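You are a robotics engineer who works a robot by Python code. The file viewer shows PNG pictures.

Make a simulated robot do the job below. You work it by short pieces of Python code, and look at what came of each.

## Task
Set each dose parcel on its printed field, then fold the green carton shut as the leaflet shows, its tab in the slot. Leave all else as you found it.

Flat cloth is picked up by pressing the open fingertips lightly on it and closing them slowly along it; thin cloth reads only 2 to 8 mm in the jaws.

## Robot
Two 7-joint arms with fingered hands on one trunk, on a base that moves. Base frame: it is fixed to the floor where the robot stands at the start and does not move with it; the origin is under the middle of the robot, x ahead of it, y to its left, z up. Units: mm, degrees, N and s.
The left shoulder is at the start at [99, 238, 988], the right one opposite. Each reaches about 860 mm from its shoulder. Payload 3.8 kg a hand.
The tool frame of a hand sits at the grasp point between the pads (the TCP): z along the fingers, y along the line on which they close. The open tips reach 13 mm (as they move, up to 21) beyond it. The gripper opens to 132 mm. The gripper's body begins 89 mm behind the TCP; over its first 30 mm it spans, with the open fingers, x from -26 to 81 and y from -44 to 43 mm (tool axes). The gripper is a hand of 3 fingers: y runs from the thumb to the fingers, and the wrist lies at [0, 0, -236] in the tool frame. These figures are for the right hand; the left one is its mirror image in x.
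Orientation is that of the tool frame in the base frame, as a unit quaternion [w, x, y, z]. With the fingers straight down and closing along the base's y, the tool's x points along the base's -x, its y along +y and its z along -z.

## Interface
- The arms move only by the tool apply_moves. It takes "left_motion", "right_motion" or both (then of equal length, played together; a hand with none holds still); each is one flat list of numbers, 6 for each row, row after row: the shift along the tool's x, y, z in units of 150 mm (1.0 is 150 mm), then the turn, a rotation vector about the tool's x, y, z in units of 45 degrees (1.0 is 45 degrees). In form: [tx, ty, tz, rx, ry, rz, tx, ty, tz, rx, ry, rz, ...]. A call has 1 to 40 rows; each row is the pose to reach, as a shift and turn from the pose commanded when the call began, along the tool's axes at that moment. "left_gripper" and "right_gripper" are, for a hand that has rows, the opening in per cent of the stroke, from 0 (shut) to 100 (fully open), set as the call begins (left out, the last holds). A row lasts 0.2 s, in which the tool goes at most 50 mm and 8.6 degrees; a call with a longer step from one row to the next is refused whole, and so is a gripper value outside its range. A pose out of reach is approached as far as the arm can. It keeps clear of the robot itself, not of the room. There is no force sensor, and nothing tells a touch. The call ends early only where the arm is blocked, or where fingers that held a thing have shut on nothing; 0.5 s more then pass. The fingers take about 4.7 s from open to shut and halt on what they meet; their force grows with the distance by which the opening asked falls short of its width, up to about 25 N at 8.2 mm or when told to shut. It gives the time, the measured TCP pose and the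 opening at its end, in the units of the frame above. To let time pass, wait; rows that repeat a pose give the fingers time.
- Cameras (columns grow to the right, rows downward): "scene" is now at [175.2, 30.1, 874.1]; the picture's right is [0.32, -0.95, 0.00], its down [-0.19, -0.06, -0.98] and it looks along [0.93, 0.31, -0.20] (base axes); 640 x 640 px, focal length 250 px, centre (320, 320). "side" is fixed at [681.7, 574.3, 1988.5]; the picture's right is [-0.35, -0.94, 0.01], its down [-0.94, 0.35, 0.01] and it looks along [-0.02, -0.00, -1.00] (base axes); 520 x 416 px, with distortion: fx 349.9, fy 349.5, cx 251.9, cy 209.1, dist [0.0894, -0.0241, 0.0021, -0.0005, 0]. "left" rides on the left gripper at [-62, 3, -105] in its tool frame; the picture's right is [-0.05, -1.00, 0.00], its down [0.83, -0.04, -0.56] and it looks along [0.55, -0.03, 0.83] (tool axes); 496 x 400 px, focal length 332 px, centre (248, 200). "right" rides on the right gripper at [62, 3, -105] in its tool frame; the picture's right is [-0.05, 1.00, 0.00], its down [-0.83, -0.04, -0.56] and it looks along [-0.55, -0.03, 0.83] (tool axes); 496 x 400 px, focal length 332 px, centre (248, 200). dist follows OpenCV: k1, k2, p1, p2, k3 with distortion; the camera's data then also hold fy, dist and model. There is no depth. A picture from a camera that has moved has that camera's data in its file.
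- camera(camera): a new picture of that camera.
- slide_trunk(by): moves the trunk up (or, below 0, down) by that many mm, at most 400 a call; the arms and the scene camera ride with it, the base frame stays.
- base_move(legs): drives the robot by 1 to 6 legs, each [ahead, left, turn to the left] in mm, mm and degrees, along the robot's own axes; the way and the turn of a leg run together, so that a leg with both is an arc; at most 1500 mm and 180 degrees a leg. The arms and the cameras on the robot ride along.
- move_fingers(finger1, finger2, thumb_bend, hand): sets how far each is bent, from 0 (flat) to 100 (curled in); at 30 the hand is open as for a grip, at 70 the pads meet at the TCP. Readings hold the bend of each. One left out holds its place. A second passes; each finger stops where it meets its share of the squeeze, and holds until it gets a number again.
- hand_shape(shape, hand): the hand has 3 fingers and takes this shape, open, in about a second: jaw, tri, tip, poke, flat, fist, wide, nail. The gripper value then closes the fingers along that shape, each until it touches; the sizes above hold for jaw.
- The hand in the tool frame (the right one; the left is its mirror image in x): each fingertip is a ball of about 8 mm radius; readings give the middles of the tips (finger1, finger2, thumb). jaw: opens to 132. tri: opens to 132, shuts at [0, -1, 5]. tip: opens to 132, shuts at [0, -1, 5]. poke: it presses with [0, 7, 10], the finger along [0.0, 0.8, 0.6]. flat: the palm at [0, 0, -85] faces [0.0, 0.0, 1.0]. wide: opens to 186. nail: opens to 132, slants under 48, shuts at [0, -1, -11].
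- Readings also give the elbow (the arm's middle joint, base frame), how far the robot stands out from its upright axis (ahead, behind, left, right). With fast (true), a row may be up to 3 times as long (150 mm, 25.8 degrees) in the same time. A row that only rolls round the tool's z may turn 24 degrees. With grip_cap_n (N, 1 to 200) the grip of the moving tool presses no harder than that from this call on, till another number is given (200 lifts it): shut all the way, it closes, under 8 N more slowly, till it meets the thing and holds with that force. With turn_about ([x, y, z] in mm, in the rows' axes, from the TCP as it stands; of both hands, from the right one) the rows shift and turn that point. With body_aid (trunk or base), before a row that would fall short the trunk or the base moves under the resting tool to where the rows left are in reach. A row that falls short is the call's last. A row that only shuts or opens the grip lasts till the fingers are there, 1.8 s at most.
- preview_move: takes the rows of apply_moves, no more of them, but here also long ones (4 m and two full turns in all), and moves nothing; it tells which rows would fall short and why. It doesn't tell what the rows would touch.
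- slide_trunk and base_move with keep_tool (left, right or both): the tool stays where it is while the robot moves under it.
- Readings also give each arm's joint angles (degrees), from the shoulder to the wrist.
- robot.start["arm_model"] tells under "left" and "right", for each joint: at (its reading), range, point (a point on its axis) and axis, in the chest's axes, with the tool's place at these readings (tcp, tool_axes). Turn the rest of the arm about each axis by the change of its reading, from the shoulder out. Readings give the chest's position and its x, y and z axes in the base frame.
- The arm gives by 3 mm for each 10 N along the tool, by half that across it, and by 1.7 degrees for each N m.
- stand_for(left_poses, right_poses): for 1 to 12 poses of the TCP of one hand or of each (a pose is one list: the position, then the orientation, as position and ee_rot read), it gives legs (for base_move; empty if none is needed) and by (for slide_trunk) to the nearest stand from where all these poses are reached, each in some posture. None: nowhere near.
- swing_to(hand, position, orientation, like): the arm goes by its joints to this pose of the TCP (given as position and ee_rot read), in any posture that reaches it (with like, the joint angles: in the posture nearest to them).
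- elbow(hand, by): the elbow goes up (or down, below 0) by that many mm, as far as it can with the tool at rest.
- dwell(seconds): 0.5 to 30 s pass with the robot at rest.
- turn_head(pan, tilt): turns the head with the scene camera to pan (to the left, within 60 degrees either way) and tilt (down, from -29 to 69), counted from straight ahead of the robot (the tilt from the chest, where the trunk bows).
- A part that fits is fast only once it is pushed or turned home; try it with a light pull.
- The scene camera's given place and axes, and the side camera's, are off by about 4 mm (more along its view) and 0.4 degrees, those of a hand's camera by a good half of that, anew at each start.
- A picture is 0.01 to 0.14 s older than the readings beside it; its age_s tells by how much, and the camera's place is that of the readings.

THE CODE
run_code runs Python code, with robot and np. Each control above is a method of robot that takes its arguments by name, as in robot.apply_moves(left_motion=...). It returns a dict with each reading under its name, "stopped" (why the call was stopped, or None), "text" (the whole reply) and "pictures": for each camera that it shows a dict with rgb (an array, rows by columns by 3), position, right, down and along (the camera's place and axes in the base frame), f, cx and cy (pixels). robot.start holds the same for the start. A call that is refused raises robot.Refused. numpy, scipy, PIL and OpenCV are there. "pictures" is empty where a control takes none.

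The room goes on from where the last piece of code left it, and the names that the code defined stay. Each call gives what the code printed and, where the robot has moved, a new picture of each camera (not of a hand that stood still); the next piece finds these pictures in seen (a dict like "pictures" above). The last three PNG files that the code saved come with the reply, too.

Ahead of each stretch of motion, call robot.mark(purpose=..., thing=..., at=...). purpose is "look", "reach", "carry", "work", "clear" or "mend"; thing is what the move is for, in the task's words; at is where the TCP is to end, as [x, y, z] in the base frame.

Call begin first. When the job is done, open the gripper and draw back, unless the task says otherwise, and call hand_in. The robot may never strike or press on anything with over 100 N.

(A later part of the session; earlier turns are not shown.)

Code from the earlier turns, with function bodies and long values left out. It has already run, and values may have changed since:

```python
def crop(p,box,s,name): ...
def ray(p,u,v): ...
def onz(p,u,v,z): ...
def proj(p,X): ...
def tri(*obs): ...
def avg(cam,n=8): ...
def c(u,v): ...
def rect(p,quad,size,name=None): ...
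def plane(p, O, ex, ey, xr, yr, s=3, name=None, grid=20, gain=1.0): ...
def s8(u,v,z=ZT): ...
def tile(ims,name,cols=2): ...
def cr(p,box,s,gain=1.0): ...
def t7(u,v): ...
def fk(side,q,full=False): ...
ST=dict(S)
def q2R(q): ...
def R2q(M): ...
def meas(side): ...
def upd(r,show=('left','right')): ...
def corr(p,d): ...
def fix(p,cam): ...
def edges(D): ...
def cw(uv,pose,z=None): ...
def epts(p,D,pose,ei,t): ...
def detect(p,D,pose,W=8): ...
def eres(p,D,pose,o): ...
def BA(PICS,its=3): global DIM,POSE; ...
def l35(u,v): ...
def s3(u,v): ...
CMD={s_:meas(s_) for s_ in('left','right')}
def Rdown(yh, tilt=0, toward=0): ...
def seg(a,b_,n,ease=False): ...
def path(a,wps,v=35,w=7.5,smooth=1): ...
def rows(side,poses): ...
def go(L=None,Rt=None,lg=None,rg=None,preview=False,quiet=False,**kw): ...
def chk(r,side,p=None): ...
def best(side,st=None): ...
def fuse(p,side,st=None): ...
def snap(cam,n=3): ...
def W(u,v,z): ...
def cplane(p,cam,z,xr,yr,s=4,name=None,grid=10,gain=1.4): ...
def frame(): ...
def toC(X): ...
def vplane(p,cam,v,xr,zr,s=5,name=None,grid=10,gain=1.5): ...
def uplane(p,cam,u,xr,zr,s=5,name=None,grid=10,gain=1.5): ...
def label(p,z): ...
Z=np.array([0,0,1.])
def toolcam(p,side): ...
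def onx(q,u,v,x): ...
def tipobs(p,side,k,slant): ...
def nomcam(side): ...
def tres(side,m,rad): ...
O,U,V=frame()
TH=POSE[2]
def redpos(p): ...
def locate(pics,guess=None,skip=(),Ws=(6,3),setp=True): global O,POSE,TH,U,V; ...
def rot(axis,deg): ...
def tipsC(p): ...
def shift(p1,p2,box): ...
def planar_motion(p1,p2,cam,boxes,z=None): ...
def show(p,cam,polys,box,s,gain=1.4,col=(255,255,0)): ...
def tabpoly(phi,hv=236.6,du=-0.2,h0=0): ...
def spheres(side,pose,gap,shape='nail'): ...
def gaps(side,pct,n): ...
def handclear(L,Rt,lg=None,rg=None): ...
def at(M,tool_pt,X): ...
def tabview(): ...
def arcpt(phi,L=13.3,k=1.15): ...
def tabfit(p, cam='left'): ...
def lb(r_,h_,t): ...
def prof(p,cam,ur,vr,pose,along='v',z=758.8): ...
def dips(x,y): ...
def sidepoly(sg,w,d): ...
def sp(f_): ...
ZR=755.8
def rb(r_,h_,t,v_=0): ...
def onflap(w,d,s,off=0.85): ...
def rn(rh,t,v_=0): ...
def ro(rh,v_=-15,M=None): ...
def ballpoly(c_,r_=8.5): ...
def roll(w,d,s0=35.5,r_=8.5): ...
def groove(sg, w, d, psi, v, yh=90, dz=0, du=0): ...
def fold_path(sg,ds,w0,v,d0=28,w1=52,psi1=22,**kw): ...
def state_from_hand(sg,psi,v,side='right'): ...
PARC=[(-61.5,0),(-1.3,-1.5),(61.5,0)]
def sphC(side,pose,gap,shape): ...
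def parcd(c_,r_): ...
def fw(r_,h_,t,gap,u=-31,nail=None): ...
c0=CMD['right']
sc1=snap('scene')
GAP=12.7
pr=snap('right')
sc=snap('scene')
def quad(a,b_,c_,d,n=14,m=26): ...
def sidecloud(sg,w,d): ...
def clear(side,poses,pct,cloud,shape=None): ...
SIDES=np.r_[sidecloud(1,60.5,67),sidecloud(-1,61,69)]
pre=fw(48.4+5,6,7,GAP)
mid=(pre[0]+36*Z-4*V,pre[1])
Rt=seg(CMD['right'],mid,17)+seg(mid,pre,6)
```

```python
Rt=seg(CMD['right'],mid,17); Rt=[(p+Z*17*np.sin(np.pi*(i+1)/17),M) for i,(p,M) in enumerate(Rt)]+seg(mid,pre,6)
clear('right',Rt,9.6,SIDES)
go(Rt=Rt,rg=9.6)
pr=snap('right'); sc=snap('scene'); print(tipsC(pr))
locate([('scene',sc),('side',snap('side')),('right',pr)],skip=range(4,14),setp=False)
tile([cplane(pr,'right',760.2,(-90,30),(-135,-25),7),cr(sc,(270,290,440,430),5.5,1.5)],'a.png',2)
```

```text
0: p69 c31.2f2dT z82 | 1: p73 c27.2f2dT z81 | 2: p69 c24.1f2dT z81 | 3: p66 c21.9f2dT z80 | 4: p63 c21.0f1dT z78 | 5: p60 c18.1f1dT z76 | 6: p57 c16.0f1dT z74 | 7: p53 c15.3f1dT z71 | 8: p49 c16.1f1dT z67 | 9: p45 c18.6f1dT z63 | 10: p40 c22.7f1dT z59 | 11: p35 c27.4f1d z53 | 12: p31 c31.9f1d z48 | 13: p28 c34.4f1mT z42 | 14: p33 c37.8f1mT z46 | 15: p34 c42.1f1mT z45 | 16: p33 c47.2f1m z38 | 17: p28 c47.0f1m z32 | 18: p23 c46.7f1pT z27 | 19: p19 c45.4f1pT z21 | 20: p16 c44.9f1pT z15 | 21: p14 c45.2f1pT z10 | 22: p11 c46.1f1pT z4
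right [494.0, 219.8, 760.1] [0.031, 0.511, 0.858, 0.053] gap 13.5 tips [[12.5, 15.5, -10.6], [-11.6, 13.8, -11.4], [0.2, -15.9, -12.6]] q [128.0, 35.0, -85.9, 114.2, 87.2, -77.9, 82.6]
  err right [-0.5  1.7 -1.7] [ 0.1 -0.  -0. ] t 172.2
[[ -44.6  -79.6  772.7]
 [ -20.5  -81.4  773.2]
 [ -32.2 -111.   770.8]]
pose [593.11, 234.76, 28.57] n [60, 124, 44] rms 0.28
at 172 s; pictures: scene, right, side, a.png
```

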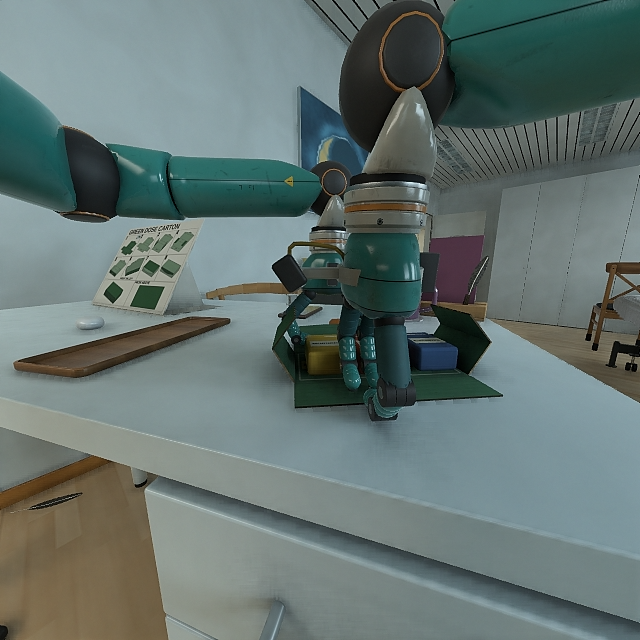

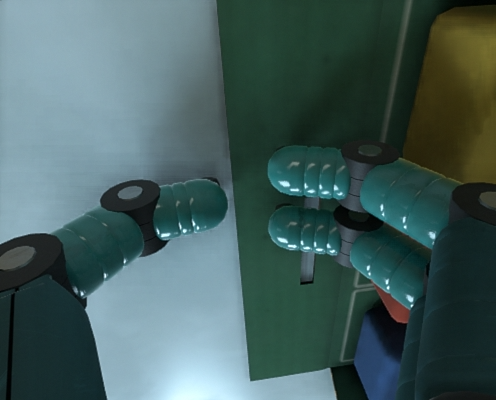

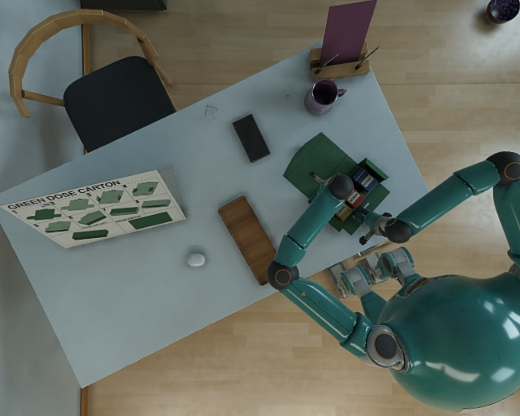

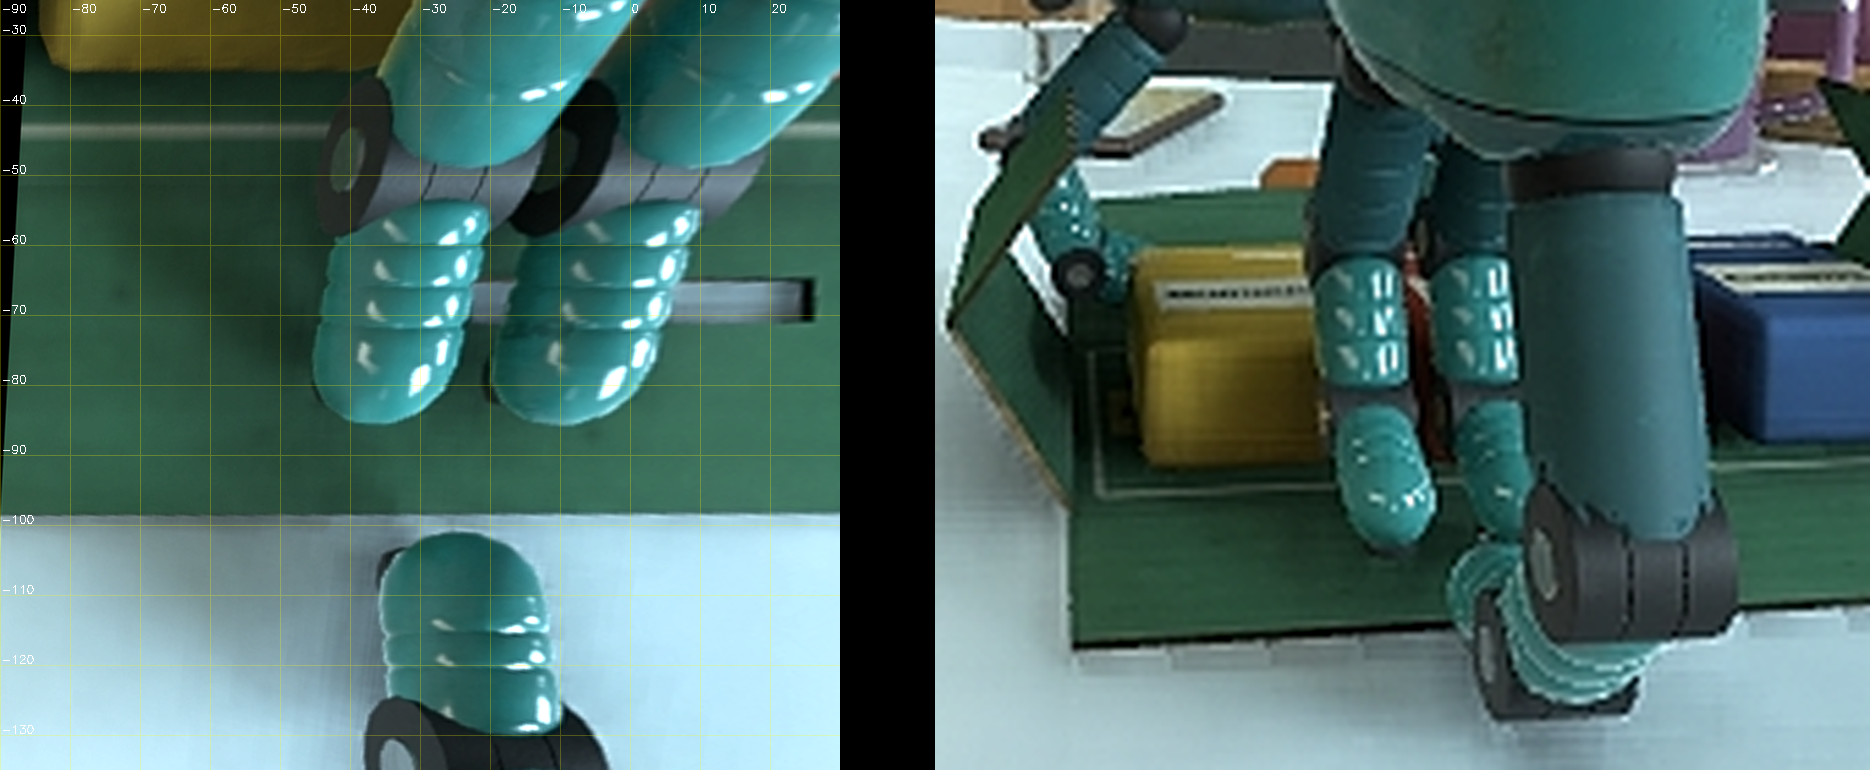

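```python
NT=[0,-10.3,-2.6]
robot.mark(purpose='work',thing='front wall of the green carton',at=fw(-12,41,7,GAP,nail=NT)[0].tolist())
Rt=[fw(r_,h_,7,GAP,nail=NT) for r_,h_ in[(53,2),(52,-2.3),(49,-2.8),(46,-2.8),(43.3,-2.5)]]
go(Rt=Rt)
pr=snap('right'); sc=snap('scene'); print(tipsC(pr))
tile([cplane(pr,'right',760.2,(-90,30),(-135,-25),7),cr(sc,(270,290,440,430),5.5,1.5)],'a.png',2)
```

```text
right [499.5, 222.0, 756.3] [0.029, 0.51, 0.858, 0.05] gap 14.3 tips [[12.0, 14.4, -9.8], [-11.8, 13.3, -9.6], [0.4, -17.0, -12.5]] q [127.4, 34.5, -85.9, 112.3, 87.3, -77.8, 80.9]
  err right [-4.5 -1.2  3.6] [-0.1  0.4  0.1] t 173.7
[[ -45.   -74.8  767.9]
 [ -21.2  -75.8  767.5]
 [ -33.3 -106.3  766.9]]
at 174 s; pictures: scene, right, side, a.png
```

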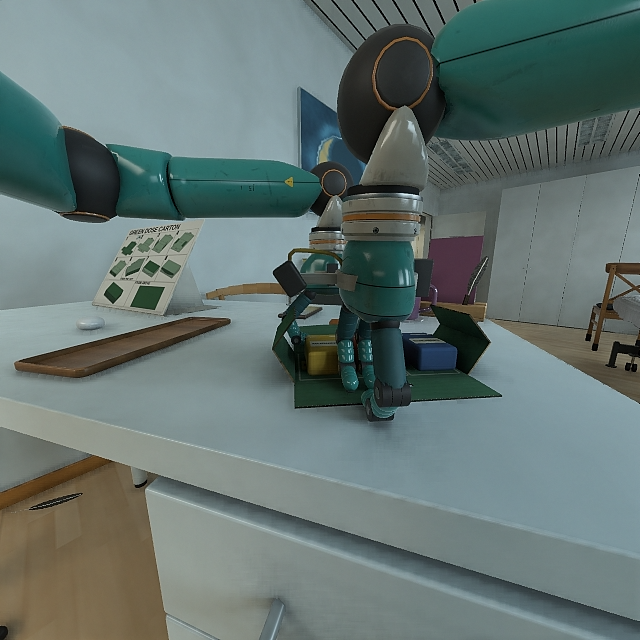

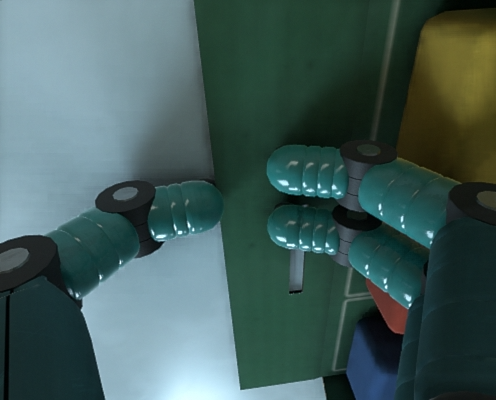

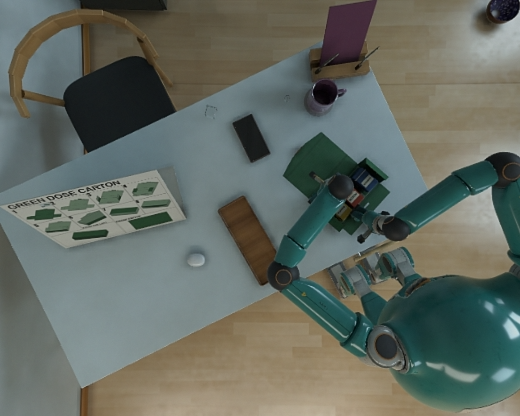

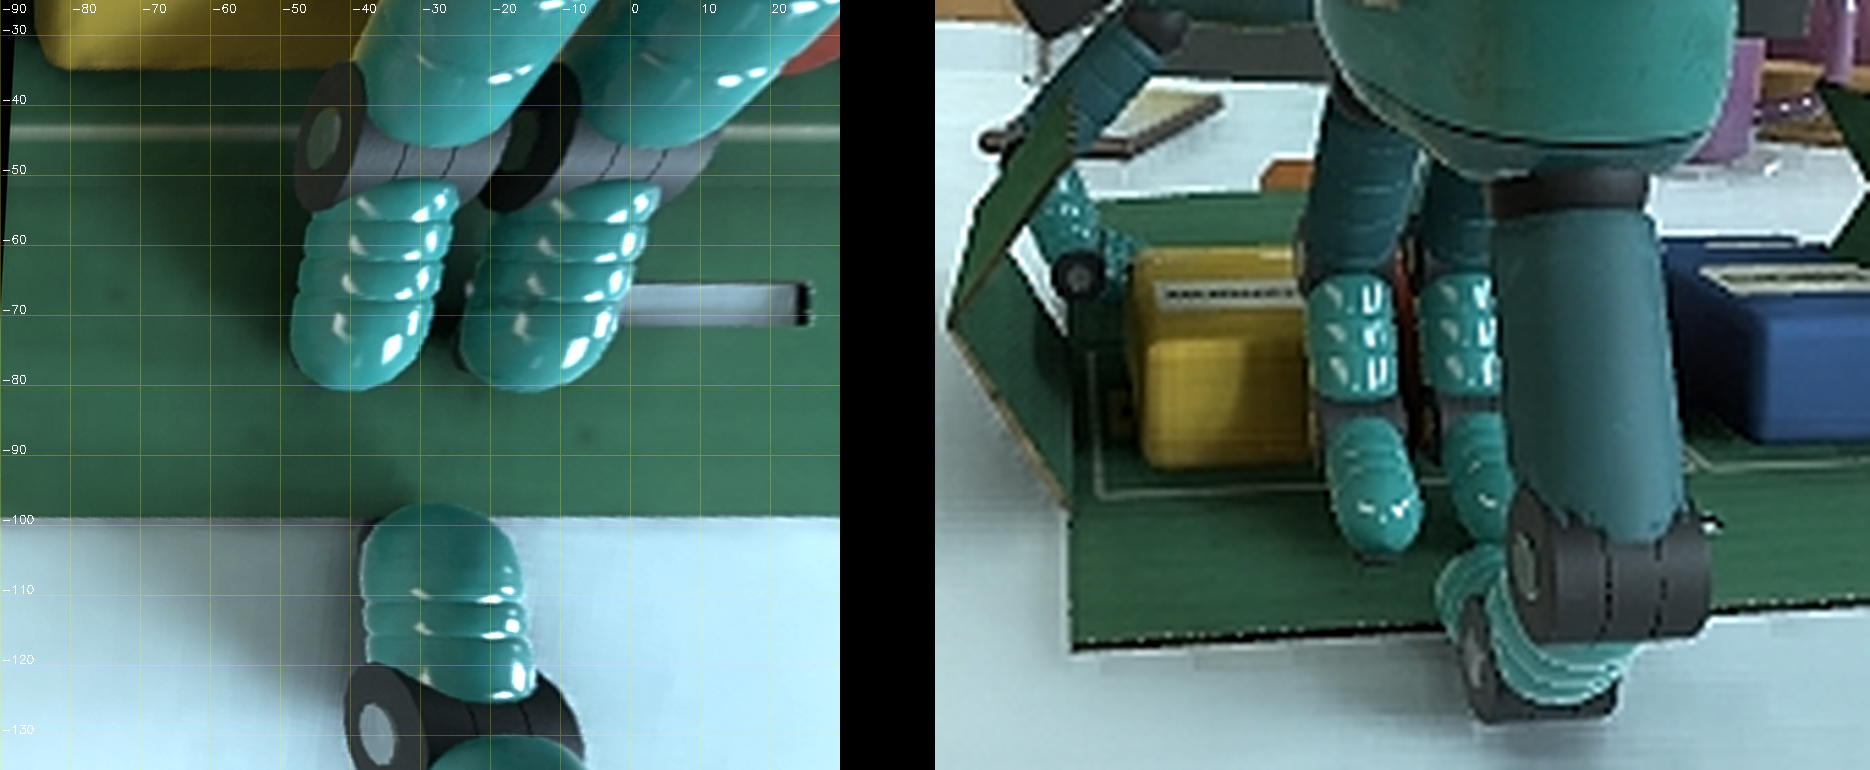

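```python
Rt=[]
for ph,k in[(1,1.1),(12,1.1),(26,1.1),(40,1.1),(55,1.05),(70,1.0),(85,0.95),(98,0.9),(108,0.9)]:
    r_,h_=arcpt(ph,48.4,k); Rt.append(fw(r_,h_+0.8,7,GAP,nail=NT))
handclear(None,Rt)
go(Rt=Rt)
pr=snap('right'); sc=snap('scene'); print(tipsC(pr))
def frontpoly(f):
    c_,s_=np.cos(np.radians(f)),np.sin(np.radians(f)); P_=lambda u,l:(u,-50.5-l*c_,-1.2+l*s_)
    return [P_(-101.8,0),P_(-101.8,48.4),P_(101.8,48.4),P_(101.8,0)]
tile([show(sc,'scene',[frontpoly(108)],(260,280,520,430),4.5,1.5),show(pr,'right',[frontpoly(108)],(0,0,496,400),1.6,1.4)],'a.png',2)
```

```text
0:84(palm/f1pT) z-11,2 1:81(palm/f1pT) z-11,10 2:76(palm/f1pT) z-11,20 3:69(palm/f1pT) z-11,28 4:60(palm/f1pT) z-11,35 5:50(palm/f1pT) z-11,40 6:39(palm/f1pT) z-11,43 7:29(palm/f1pT) z-11,42 8:22(palm/f1pT) z-11,40
right [553.2, 249.0, 795.9] [0.031, 0.509, 0.858, 0.053] gap 11.5 tips [[12.0, 14.4, -9.8], [-11.8, 13.3, -9.6], [-0.5, -14.4, -12.7]] q [131.4, 32.5, -83.5, 98.9, 93.3, -80.4, 69.9]
  err right [ 0.5 -0.6 -2.2] [ 0.1 -0.   0.2] t 175.8
[[-42.8 -14.2 807.9]
 [-19.  -15.2 807.6]
 [-30.3 -43.1 807.3]]
at 176 s; pictures: scene, right, side
```

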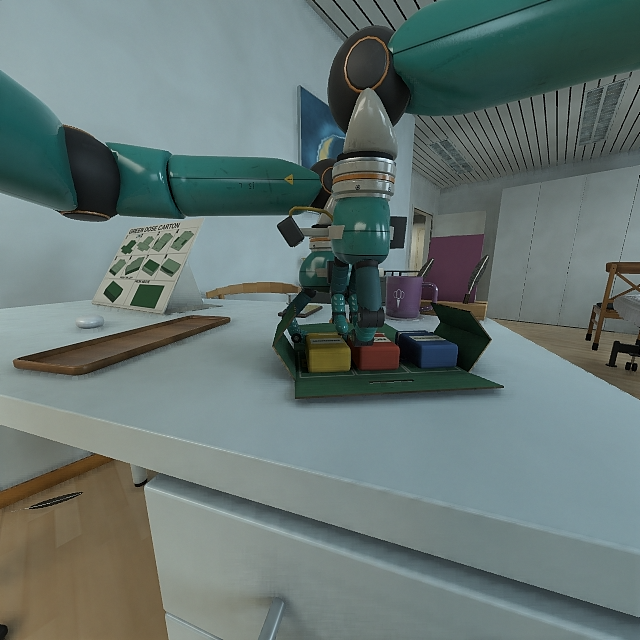

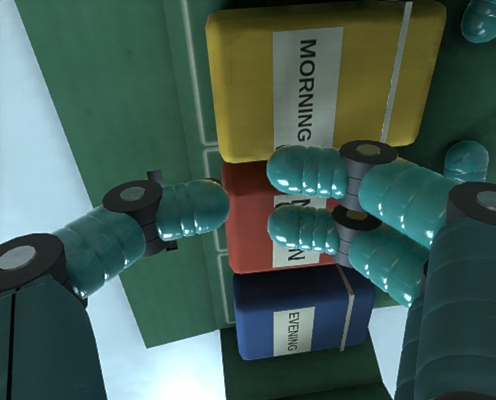

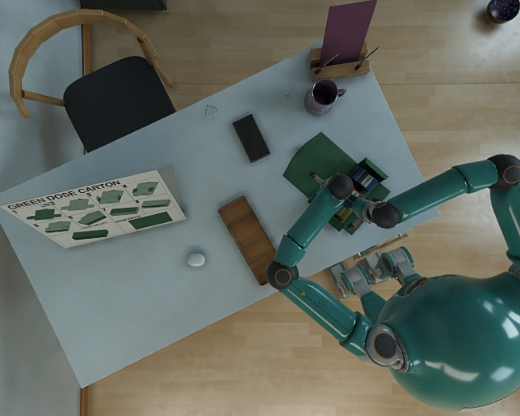

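```python
sd=snap('side')
locate([('scene',sc),('side',sd)],skip=range(0,14),setp=False)
tile([show(sc,'scene',[frontpoly(12)],(260,320,520,430),6,1.5)],'a.png',2)
tile([cplane(pr,'right',760.2,(-110,130),(-120,60),5)],'b.png',1)
```

```text
pose [592.46, 234.89, 28.28] n [28, 82] rms 0.18
at 176 s; pictures: b.png
```

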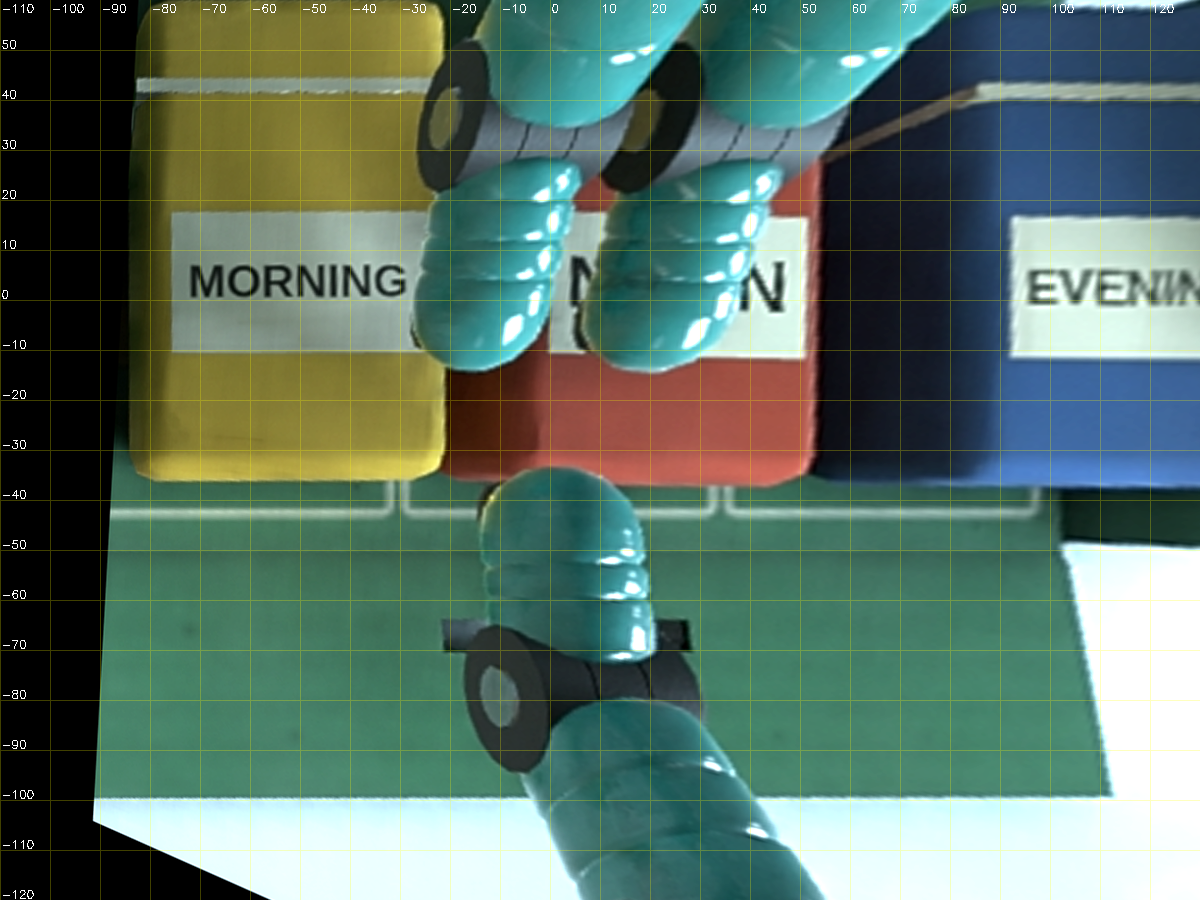

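```python
tile([show(sc,'scene',[frontpoly(10)],(280,350,520,420),7,1.5),cr(sc,(280,350,520,420),7,1.5)],'c.png',1)
```

```text
at 176 s; pictures: c.png
```

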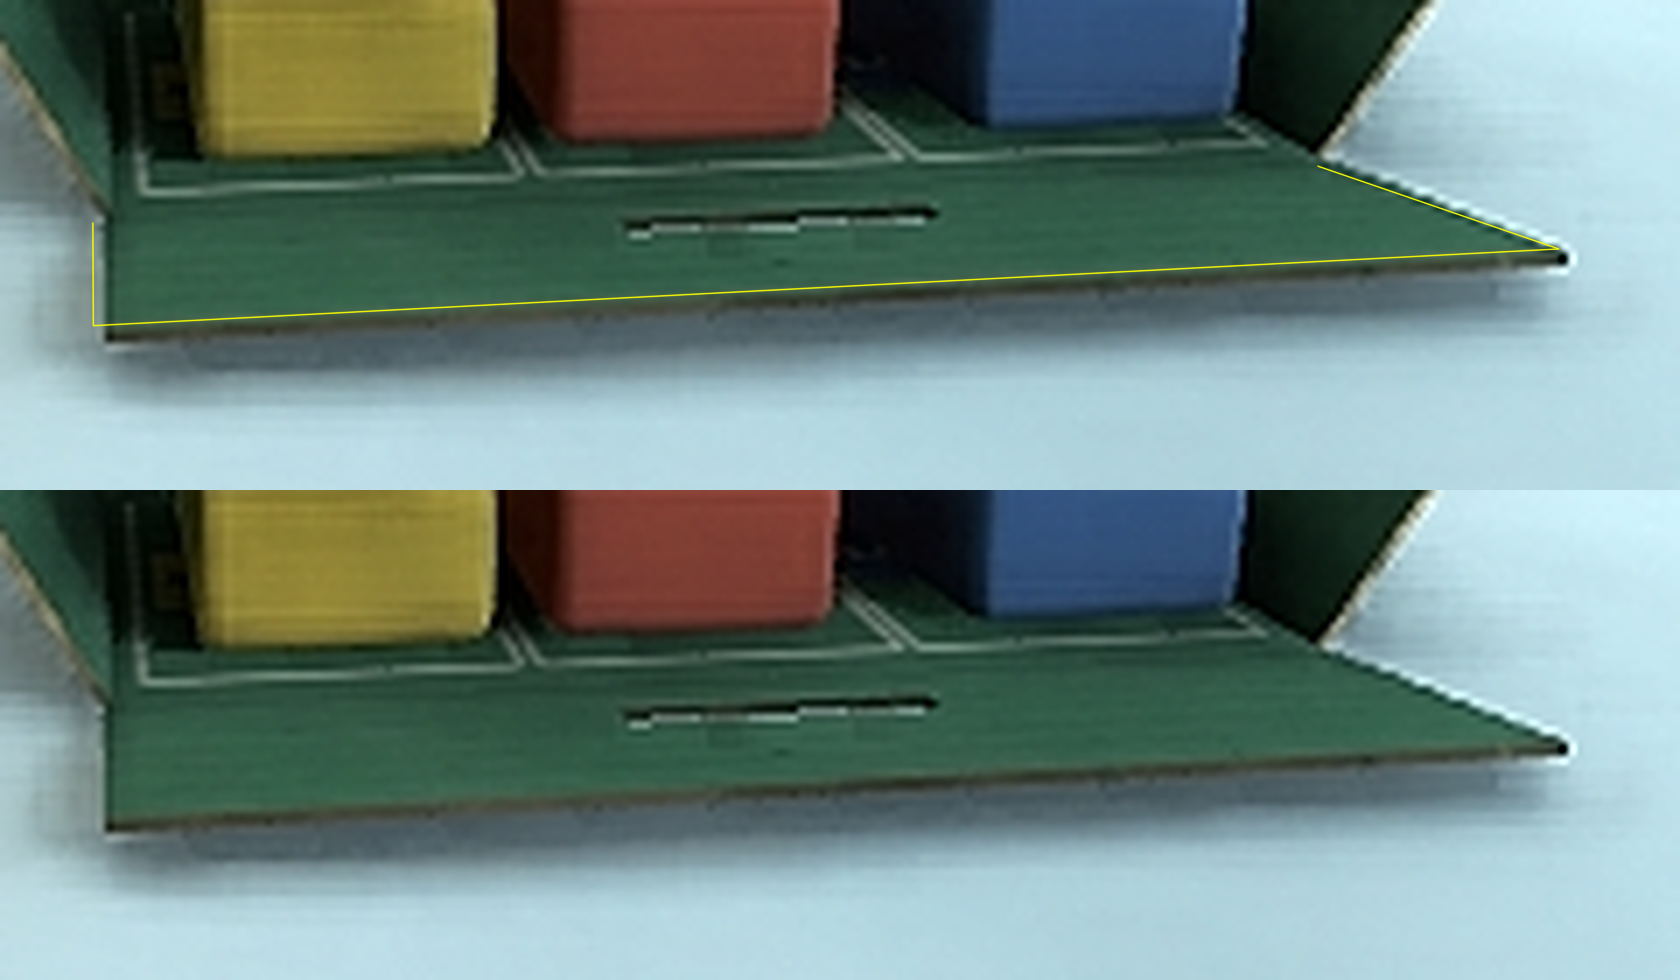

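```python
ZF=757.8; GAP=19; TB2=[0,-18.3,-12.3]
def fb(r_,h_,t,u=-31): return at(Rdown(TH,t,TH),TB2,W(u,-50.0-r_,ZF+h_))
def frontcloud(f):
    p=frontpoly(f); return quad(p[0],p[1],p[2],p[3],16,70)+[0,0,0.5]
robot.mark(purpose='mend',thing='front wall of the green carton',at=fb(53,8.6,15)[0].tolist())
Rt=[fb(*x) for x in[(10,47,9),(30,41,11),(48,31,13),(58,20,14.5),(60,12,15),(59,8.8,15),(56,8.6,15),(53,8.6,15)]]
clear('right',Rt,GAP/1.32,frontcloud(9))
go(Rt=Rt,rg=GAP/1.32)
pr=snap('right'); sc=snap('scene'); print(tipsC(pr))
tile([cplane(pr,'right',766.5,(-90,30),(-135,-25),7),show(sc,'scene',[frontpoly(9)],(280,320,450,440),6,1.5)],'a.png',2)
```

```text
0: p13 c33.3thmT z37 | 1: p10 c23.9thmT z30 | 2: p14 c12.6thdT z20 | 3: p12 c5.0thdT z9 | 4: p10 c2.3thdT z1 | 5: p8 c0.9thdT z-2 | 6: p5 c-2.1thdT z-2 | 7: p2 c-5.1thdT z-2
right [503.7, 223.7, 758.9] [0.066, 0.505, 0.854, 0.107] gap 17.3 tips [[12.0, 16.9, -9.8], [-12.4, 17.5, -10.9], [0.7, -19.4, -12.1]] q [128.8, 35.8, -87.0, 118.7, 78.8, -76.8, 88.2]
  err right [-1.3 -0.1 -0.4] [-0.5  0.4  0.3] t 177.7
[[ -44.3  -69.7  773.5]
 [ -19.9  -69.3  774.8]
 [ -32.8 -105.4  766.7]]
at 178 s; pictures: scene, right, side
```

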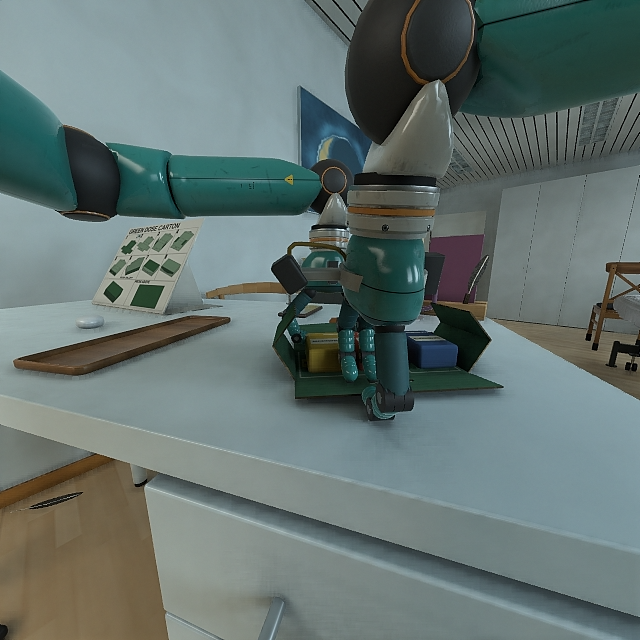

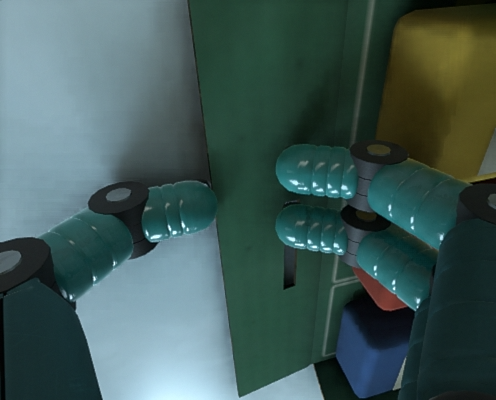

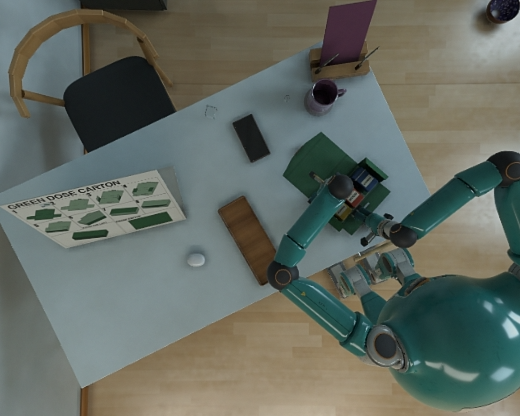

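```python
tile([show(sc,'scene',[frontpoly(9)],(280,350,520,430),7,1.5),cplane(pr,'right',766.5,(-90,30),(-135,-55),7)],'c.png',1)
```

```text
at 178 s; pictures: c.png
```

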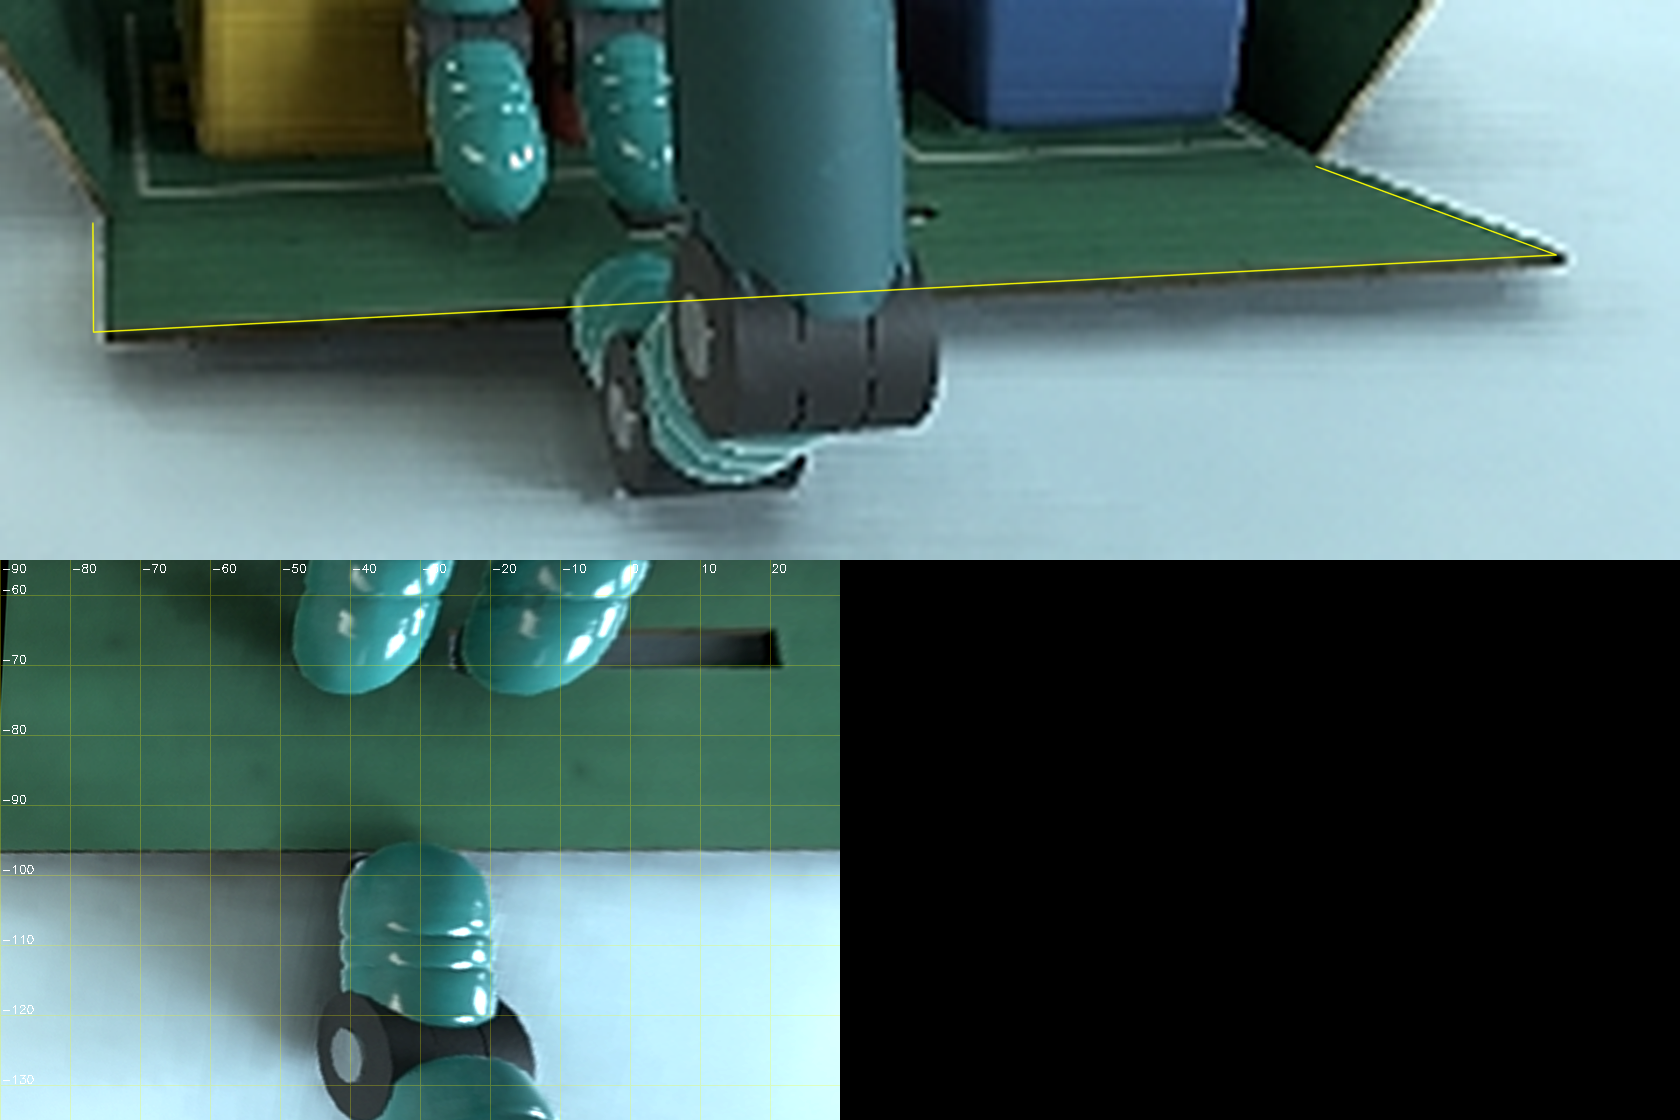

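```python
robot.mark(purpose='work',thing='front wall of the green carton',at=fb(-3.4,38.9,35)[0].tolist())
Rt=[fb(*x) for x in[(51.5,9,15),(49.9,14.6,19),(46.9,21.3,24),(42.1,27.6,29),(36.4,32.6,33),(29.4,35.8,35),(19.1,36.7,35),(7.8,37.5,35),(-2.8,38.9,35)]]
clear('right',Rt,None,[frontcloud(f) for f in(9,17,27,38,49,60,74,91,107)])
go(Rt=Rt)
pr=snap('right'); sc=snap('scene'); print(tipsC(pr))
tile([show(sc,'scene',[frontpoly(107)],(260,280,520,430),4.2,1.5),show(pr,'right',[frontpoly(107)],(0,0,496,400),1.6,1.4)],'a.png',2)
```

```text
0: p2 c-7.4thdT z-2 | 1: p7 c-7.3thdT z3 | 2: p15 c-6.7thdT z8 | 3: p19 c-5.5thdT z12 | 4: p20 c-3.8thdT z16 | 5: p20 c-2.8thdT z18 | 6: p18 c-2.6thdT z19 | 7: p14 c-2.6thdT z20 | 8: p7 c-2.5thdT z22
right [553.1, 250.5, 795.5] [0.154, 0.488, 0.819, 0.259] gap 18.5 tips [[11.5, 17.4, -11.7], [-11.8, 17.3, -10.9], [0.0, -18.0, -11.7]] q [131.7, 36.6, -89.9, 122.8, 58.0, -76.1, 97.8]
  err right [-2.  -0.4 -1.6] [ 0.1 -0.1 -0. ] t 180.0
[[-42.6 -19.1 815.1]
 [-19.3 -18.7 814.4]
 [-31.1 -48.  794.8]]
at 180 s; pictures: scene, right, side
```

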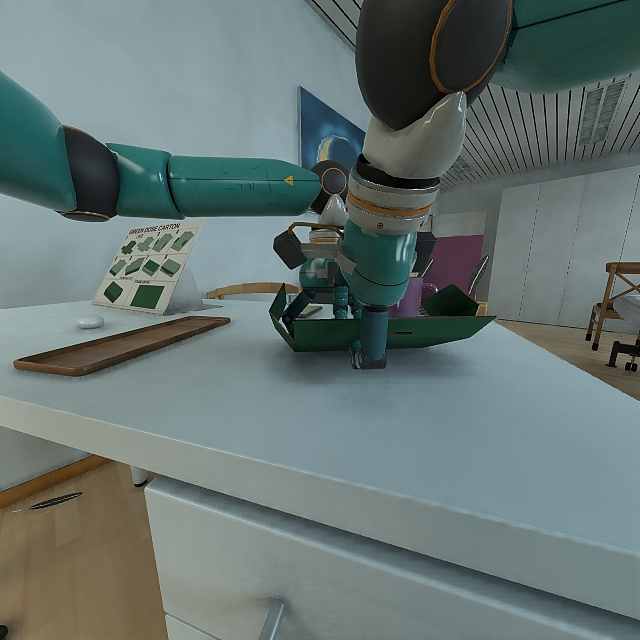

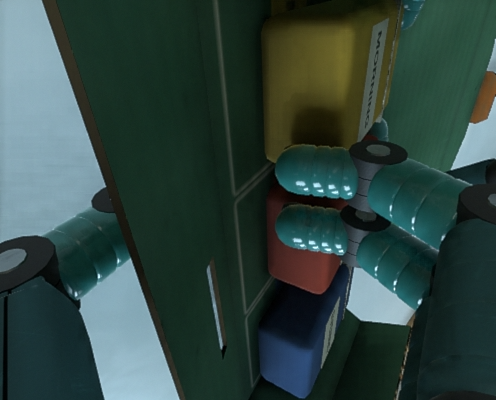

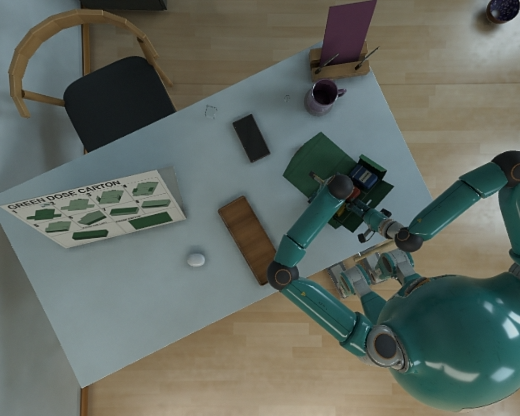

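```python
pl=snap('left'); sd=snap('side')
tile([cr(sc,(250,260,520,400),6,1.5)],'a.png',1)
tile([cr(pl,(0,0,496,400),1.9,1.5),cr(pr,(0,0,496,400),1.9,1.7)],'b.png',2)
tile([cr(sd,(270,120,420,250),6,1.5)],'c.png',1)
```

```text
at 180 s; pictures: a.png, b.png, c.png
```

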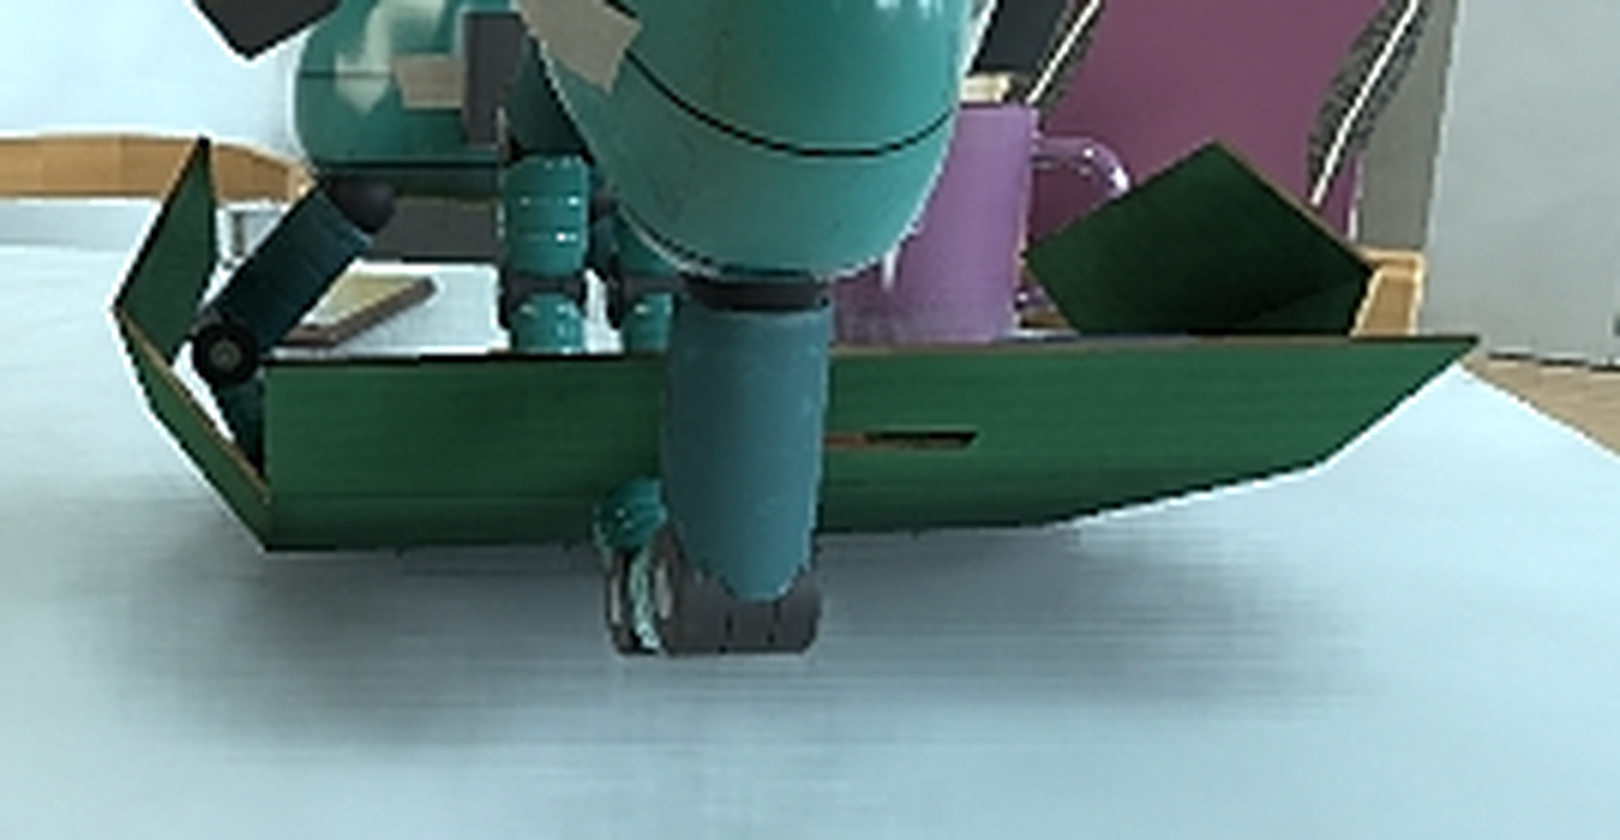

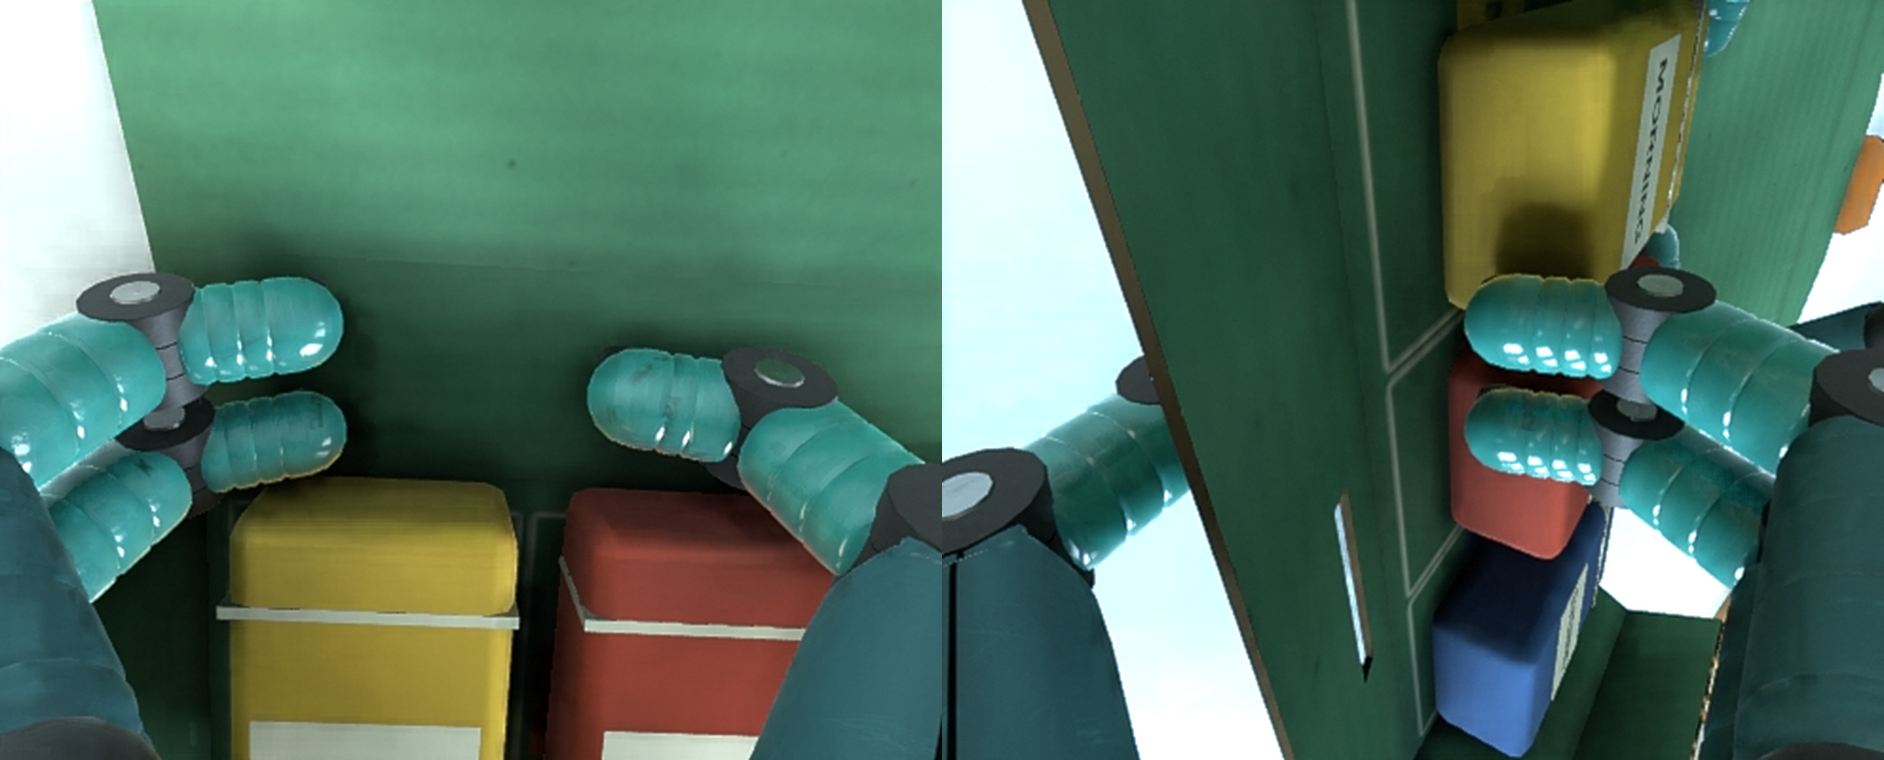

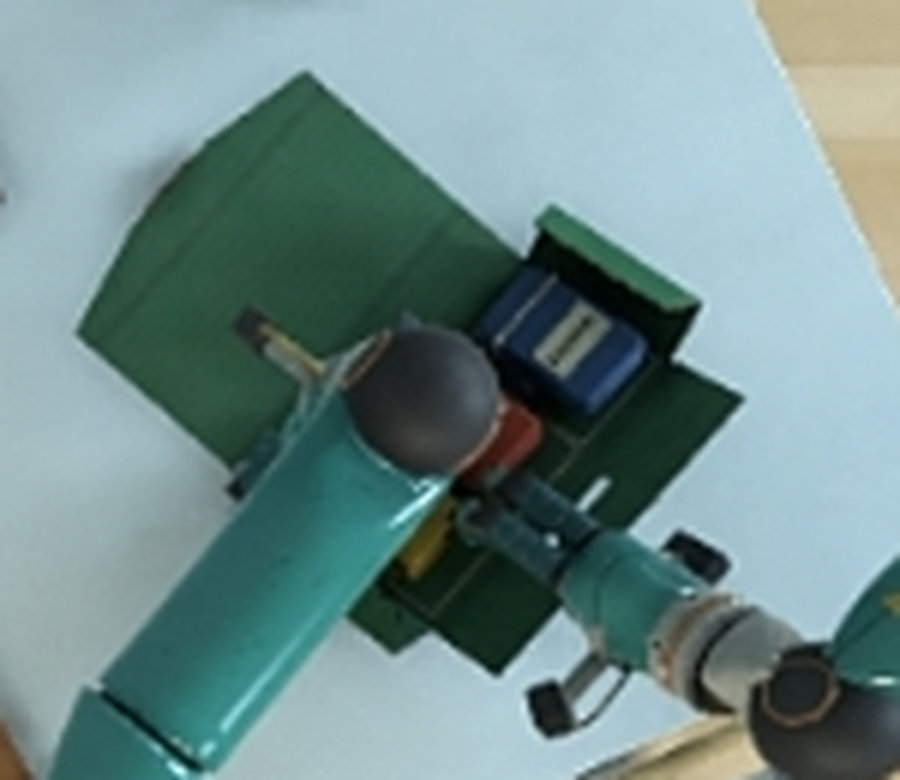

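```python
from scipy.optimize import brentq
def tiltfor(r_,h_,f=10):
    def g(th):
        H=np.array([-100.8+100.8*np.cos(th),0.85+100.8*np.sin(th)]); a=th+np.radians(f); n=np.array([np.sin(a),-np.cos(a)])
        return (np.array([r_,h_])-H)@n-9.35
    return np.degrees(brentq(g,-0.3,1))
def tiltcloud(cl,th):
    c_,s_=np.cos(np.radians(th)),np.sin(np.radians(th)); q=cl-[0,50.3,0]
    return np.c_[q[:,0],50.3+q[:,1]*c_+q[:,2]*s_,-q[:,1]*s_+q[:,2]*c_]
pts=[(-2.8+44.3*t,38-23.5*t,35-7*t,-31+46*t) for t in np.linspace(0,1,11)[1:]]
ths=[tiltfor(p[0],p[1]) for p in pts]; print(np.round(ths,1))
Rt=[fb(*p) for p in pts]
clear('right',Rt,None,[tiltcloud(frontcloud(10),t) for t in ths])
robot.mark(purpose='mend',thing='green carton, tipped up by the thumb',at=Rt[-1][0].tolist())
go(Rt=Rt,preview=True)
go(Rt=Rt)
pr=snap('right'); sc=snap('scene'); sd=snap('side'); pl=snap('left'); print(tipsC(pr))
tile([cr(sc,(250,280,520,430),6,1.5)],'a.png',1)
tile([cplane(sd,'side',792,(-130,130),(-110,110),3.5),cplane(pr,'right',792,(-100,100),(-110,110),3.5)],'c.png',2)
```

```text
[23.1 20.8 18.6 16.5 14.6 12.7 11.   9.3  7.8  6.3]
0: p6 c-0.4thdT z18 | 1: p9 c-0.4thdT z16 | 2: p11 c-0.2thdT z14 | 3: p8 c-0.2thdT z12 | 4: p6 c-0.2thdT z10 | 5: p5 c-0.1thdT z8 | 6: p5 c-0.0thdT z6 | 7: p6 c0.1thdT z3 | 8: p8 c-0.0thdT z1 | 9: p10 c0.2thdT z-1
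10 rows: every row is in reach
right fingertips at the last pose, as now bent (base frame): [[541.0, 204.0, 787.0], [553.0, 183.0, 787.0], [519.0, 179.0, 771.0]]
right [537.1, 188.8, 769.1] [0.122, 0.497, 0.834, 0.208] gap 18.6 tips [[11.8, 18.2, -11.3], [-12.0, 17.9, -11.3], [0.0, -16.9, -12.5]] q [128.7, 45.3, -91.6, 129.8, 61.7, -73.8, 94.9]
  err right [-0.9 -0.5 -0.9] [ 0.1  0.2 -0. ] t 182.5
[[  3.3 -59.2 787.7]
 [ 27.1 -59.5 787.5]
 [ 15.1 -90.8 772.3]]
at 182 s; pictures: scene, right, side, a.png, c.png
```

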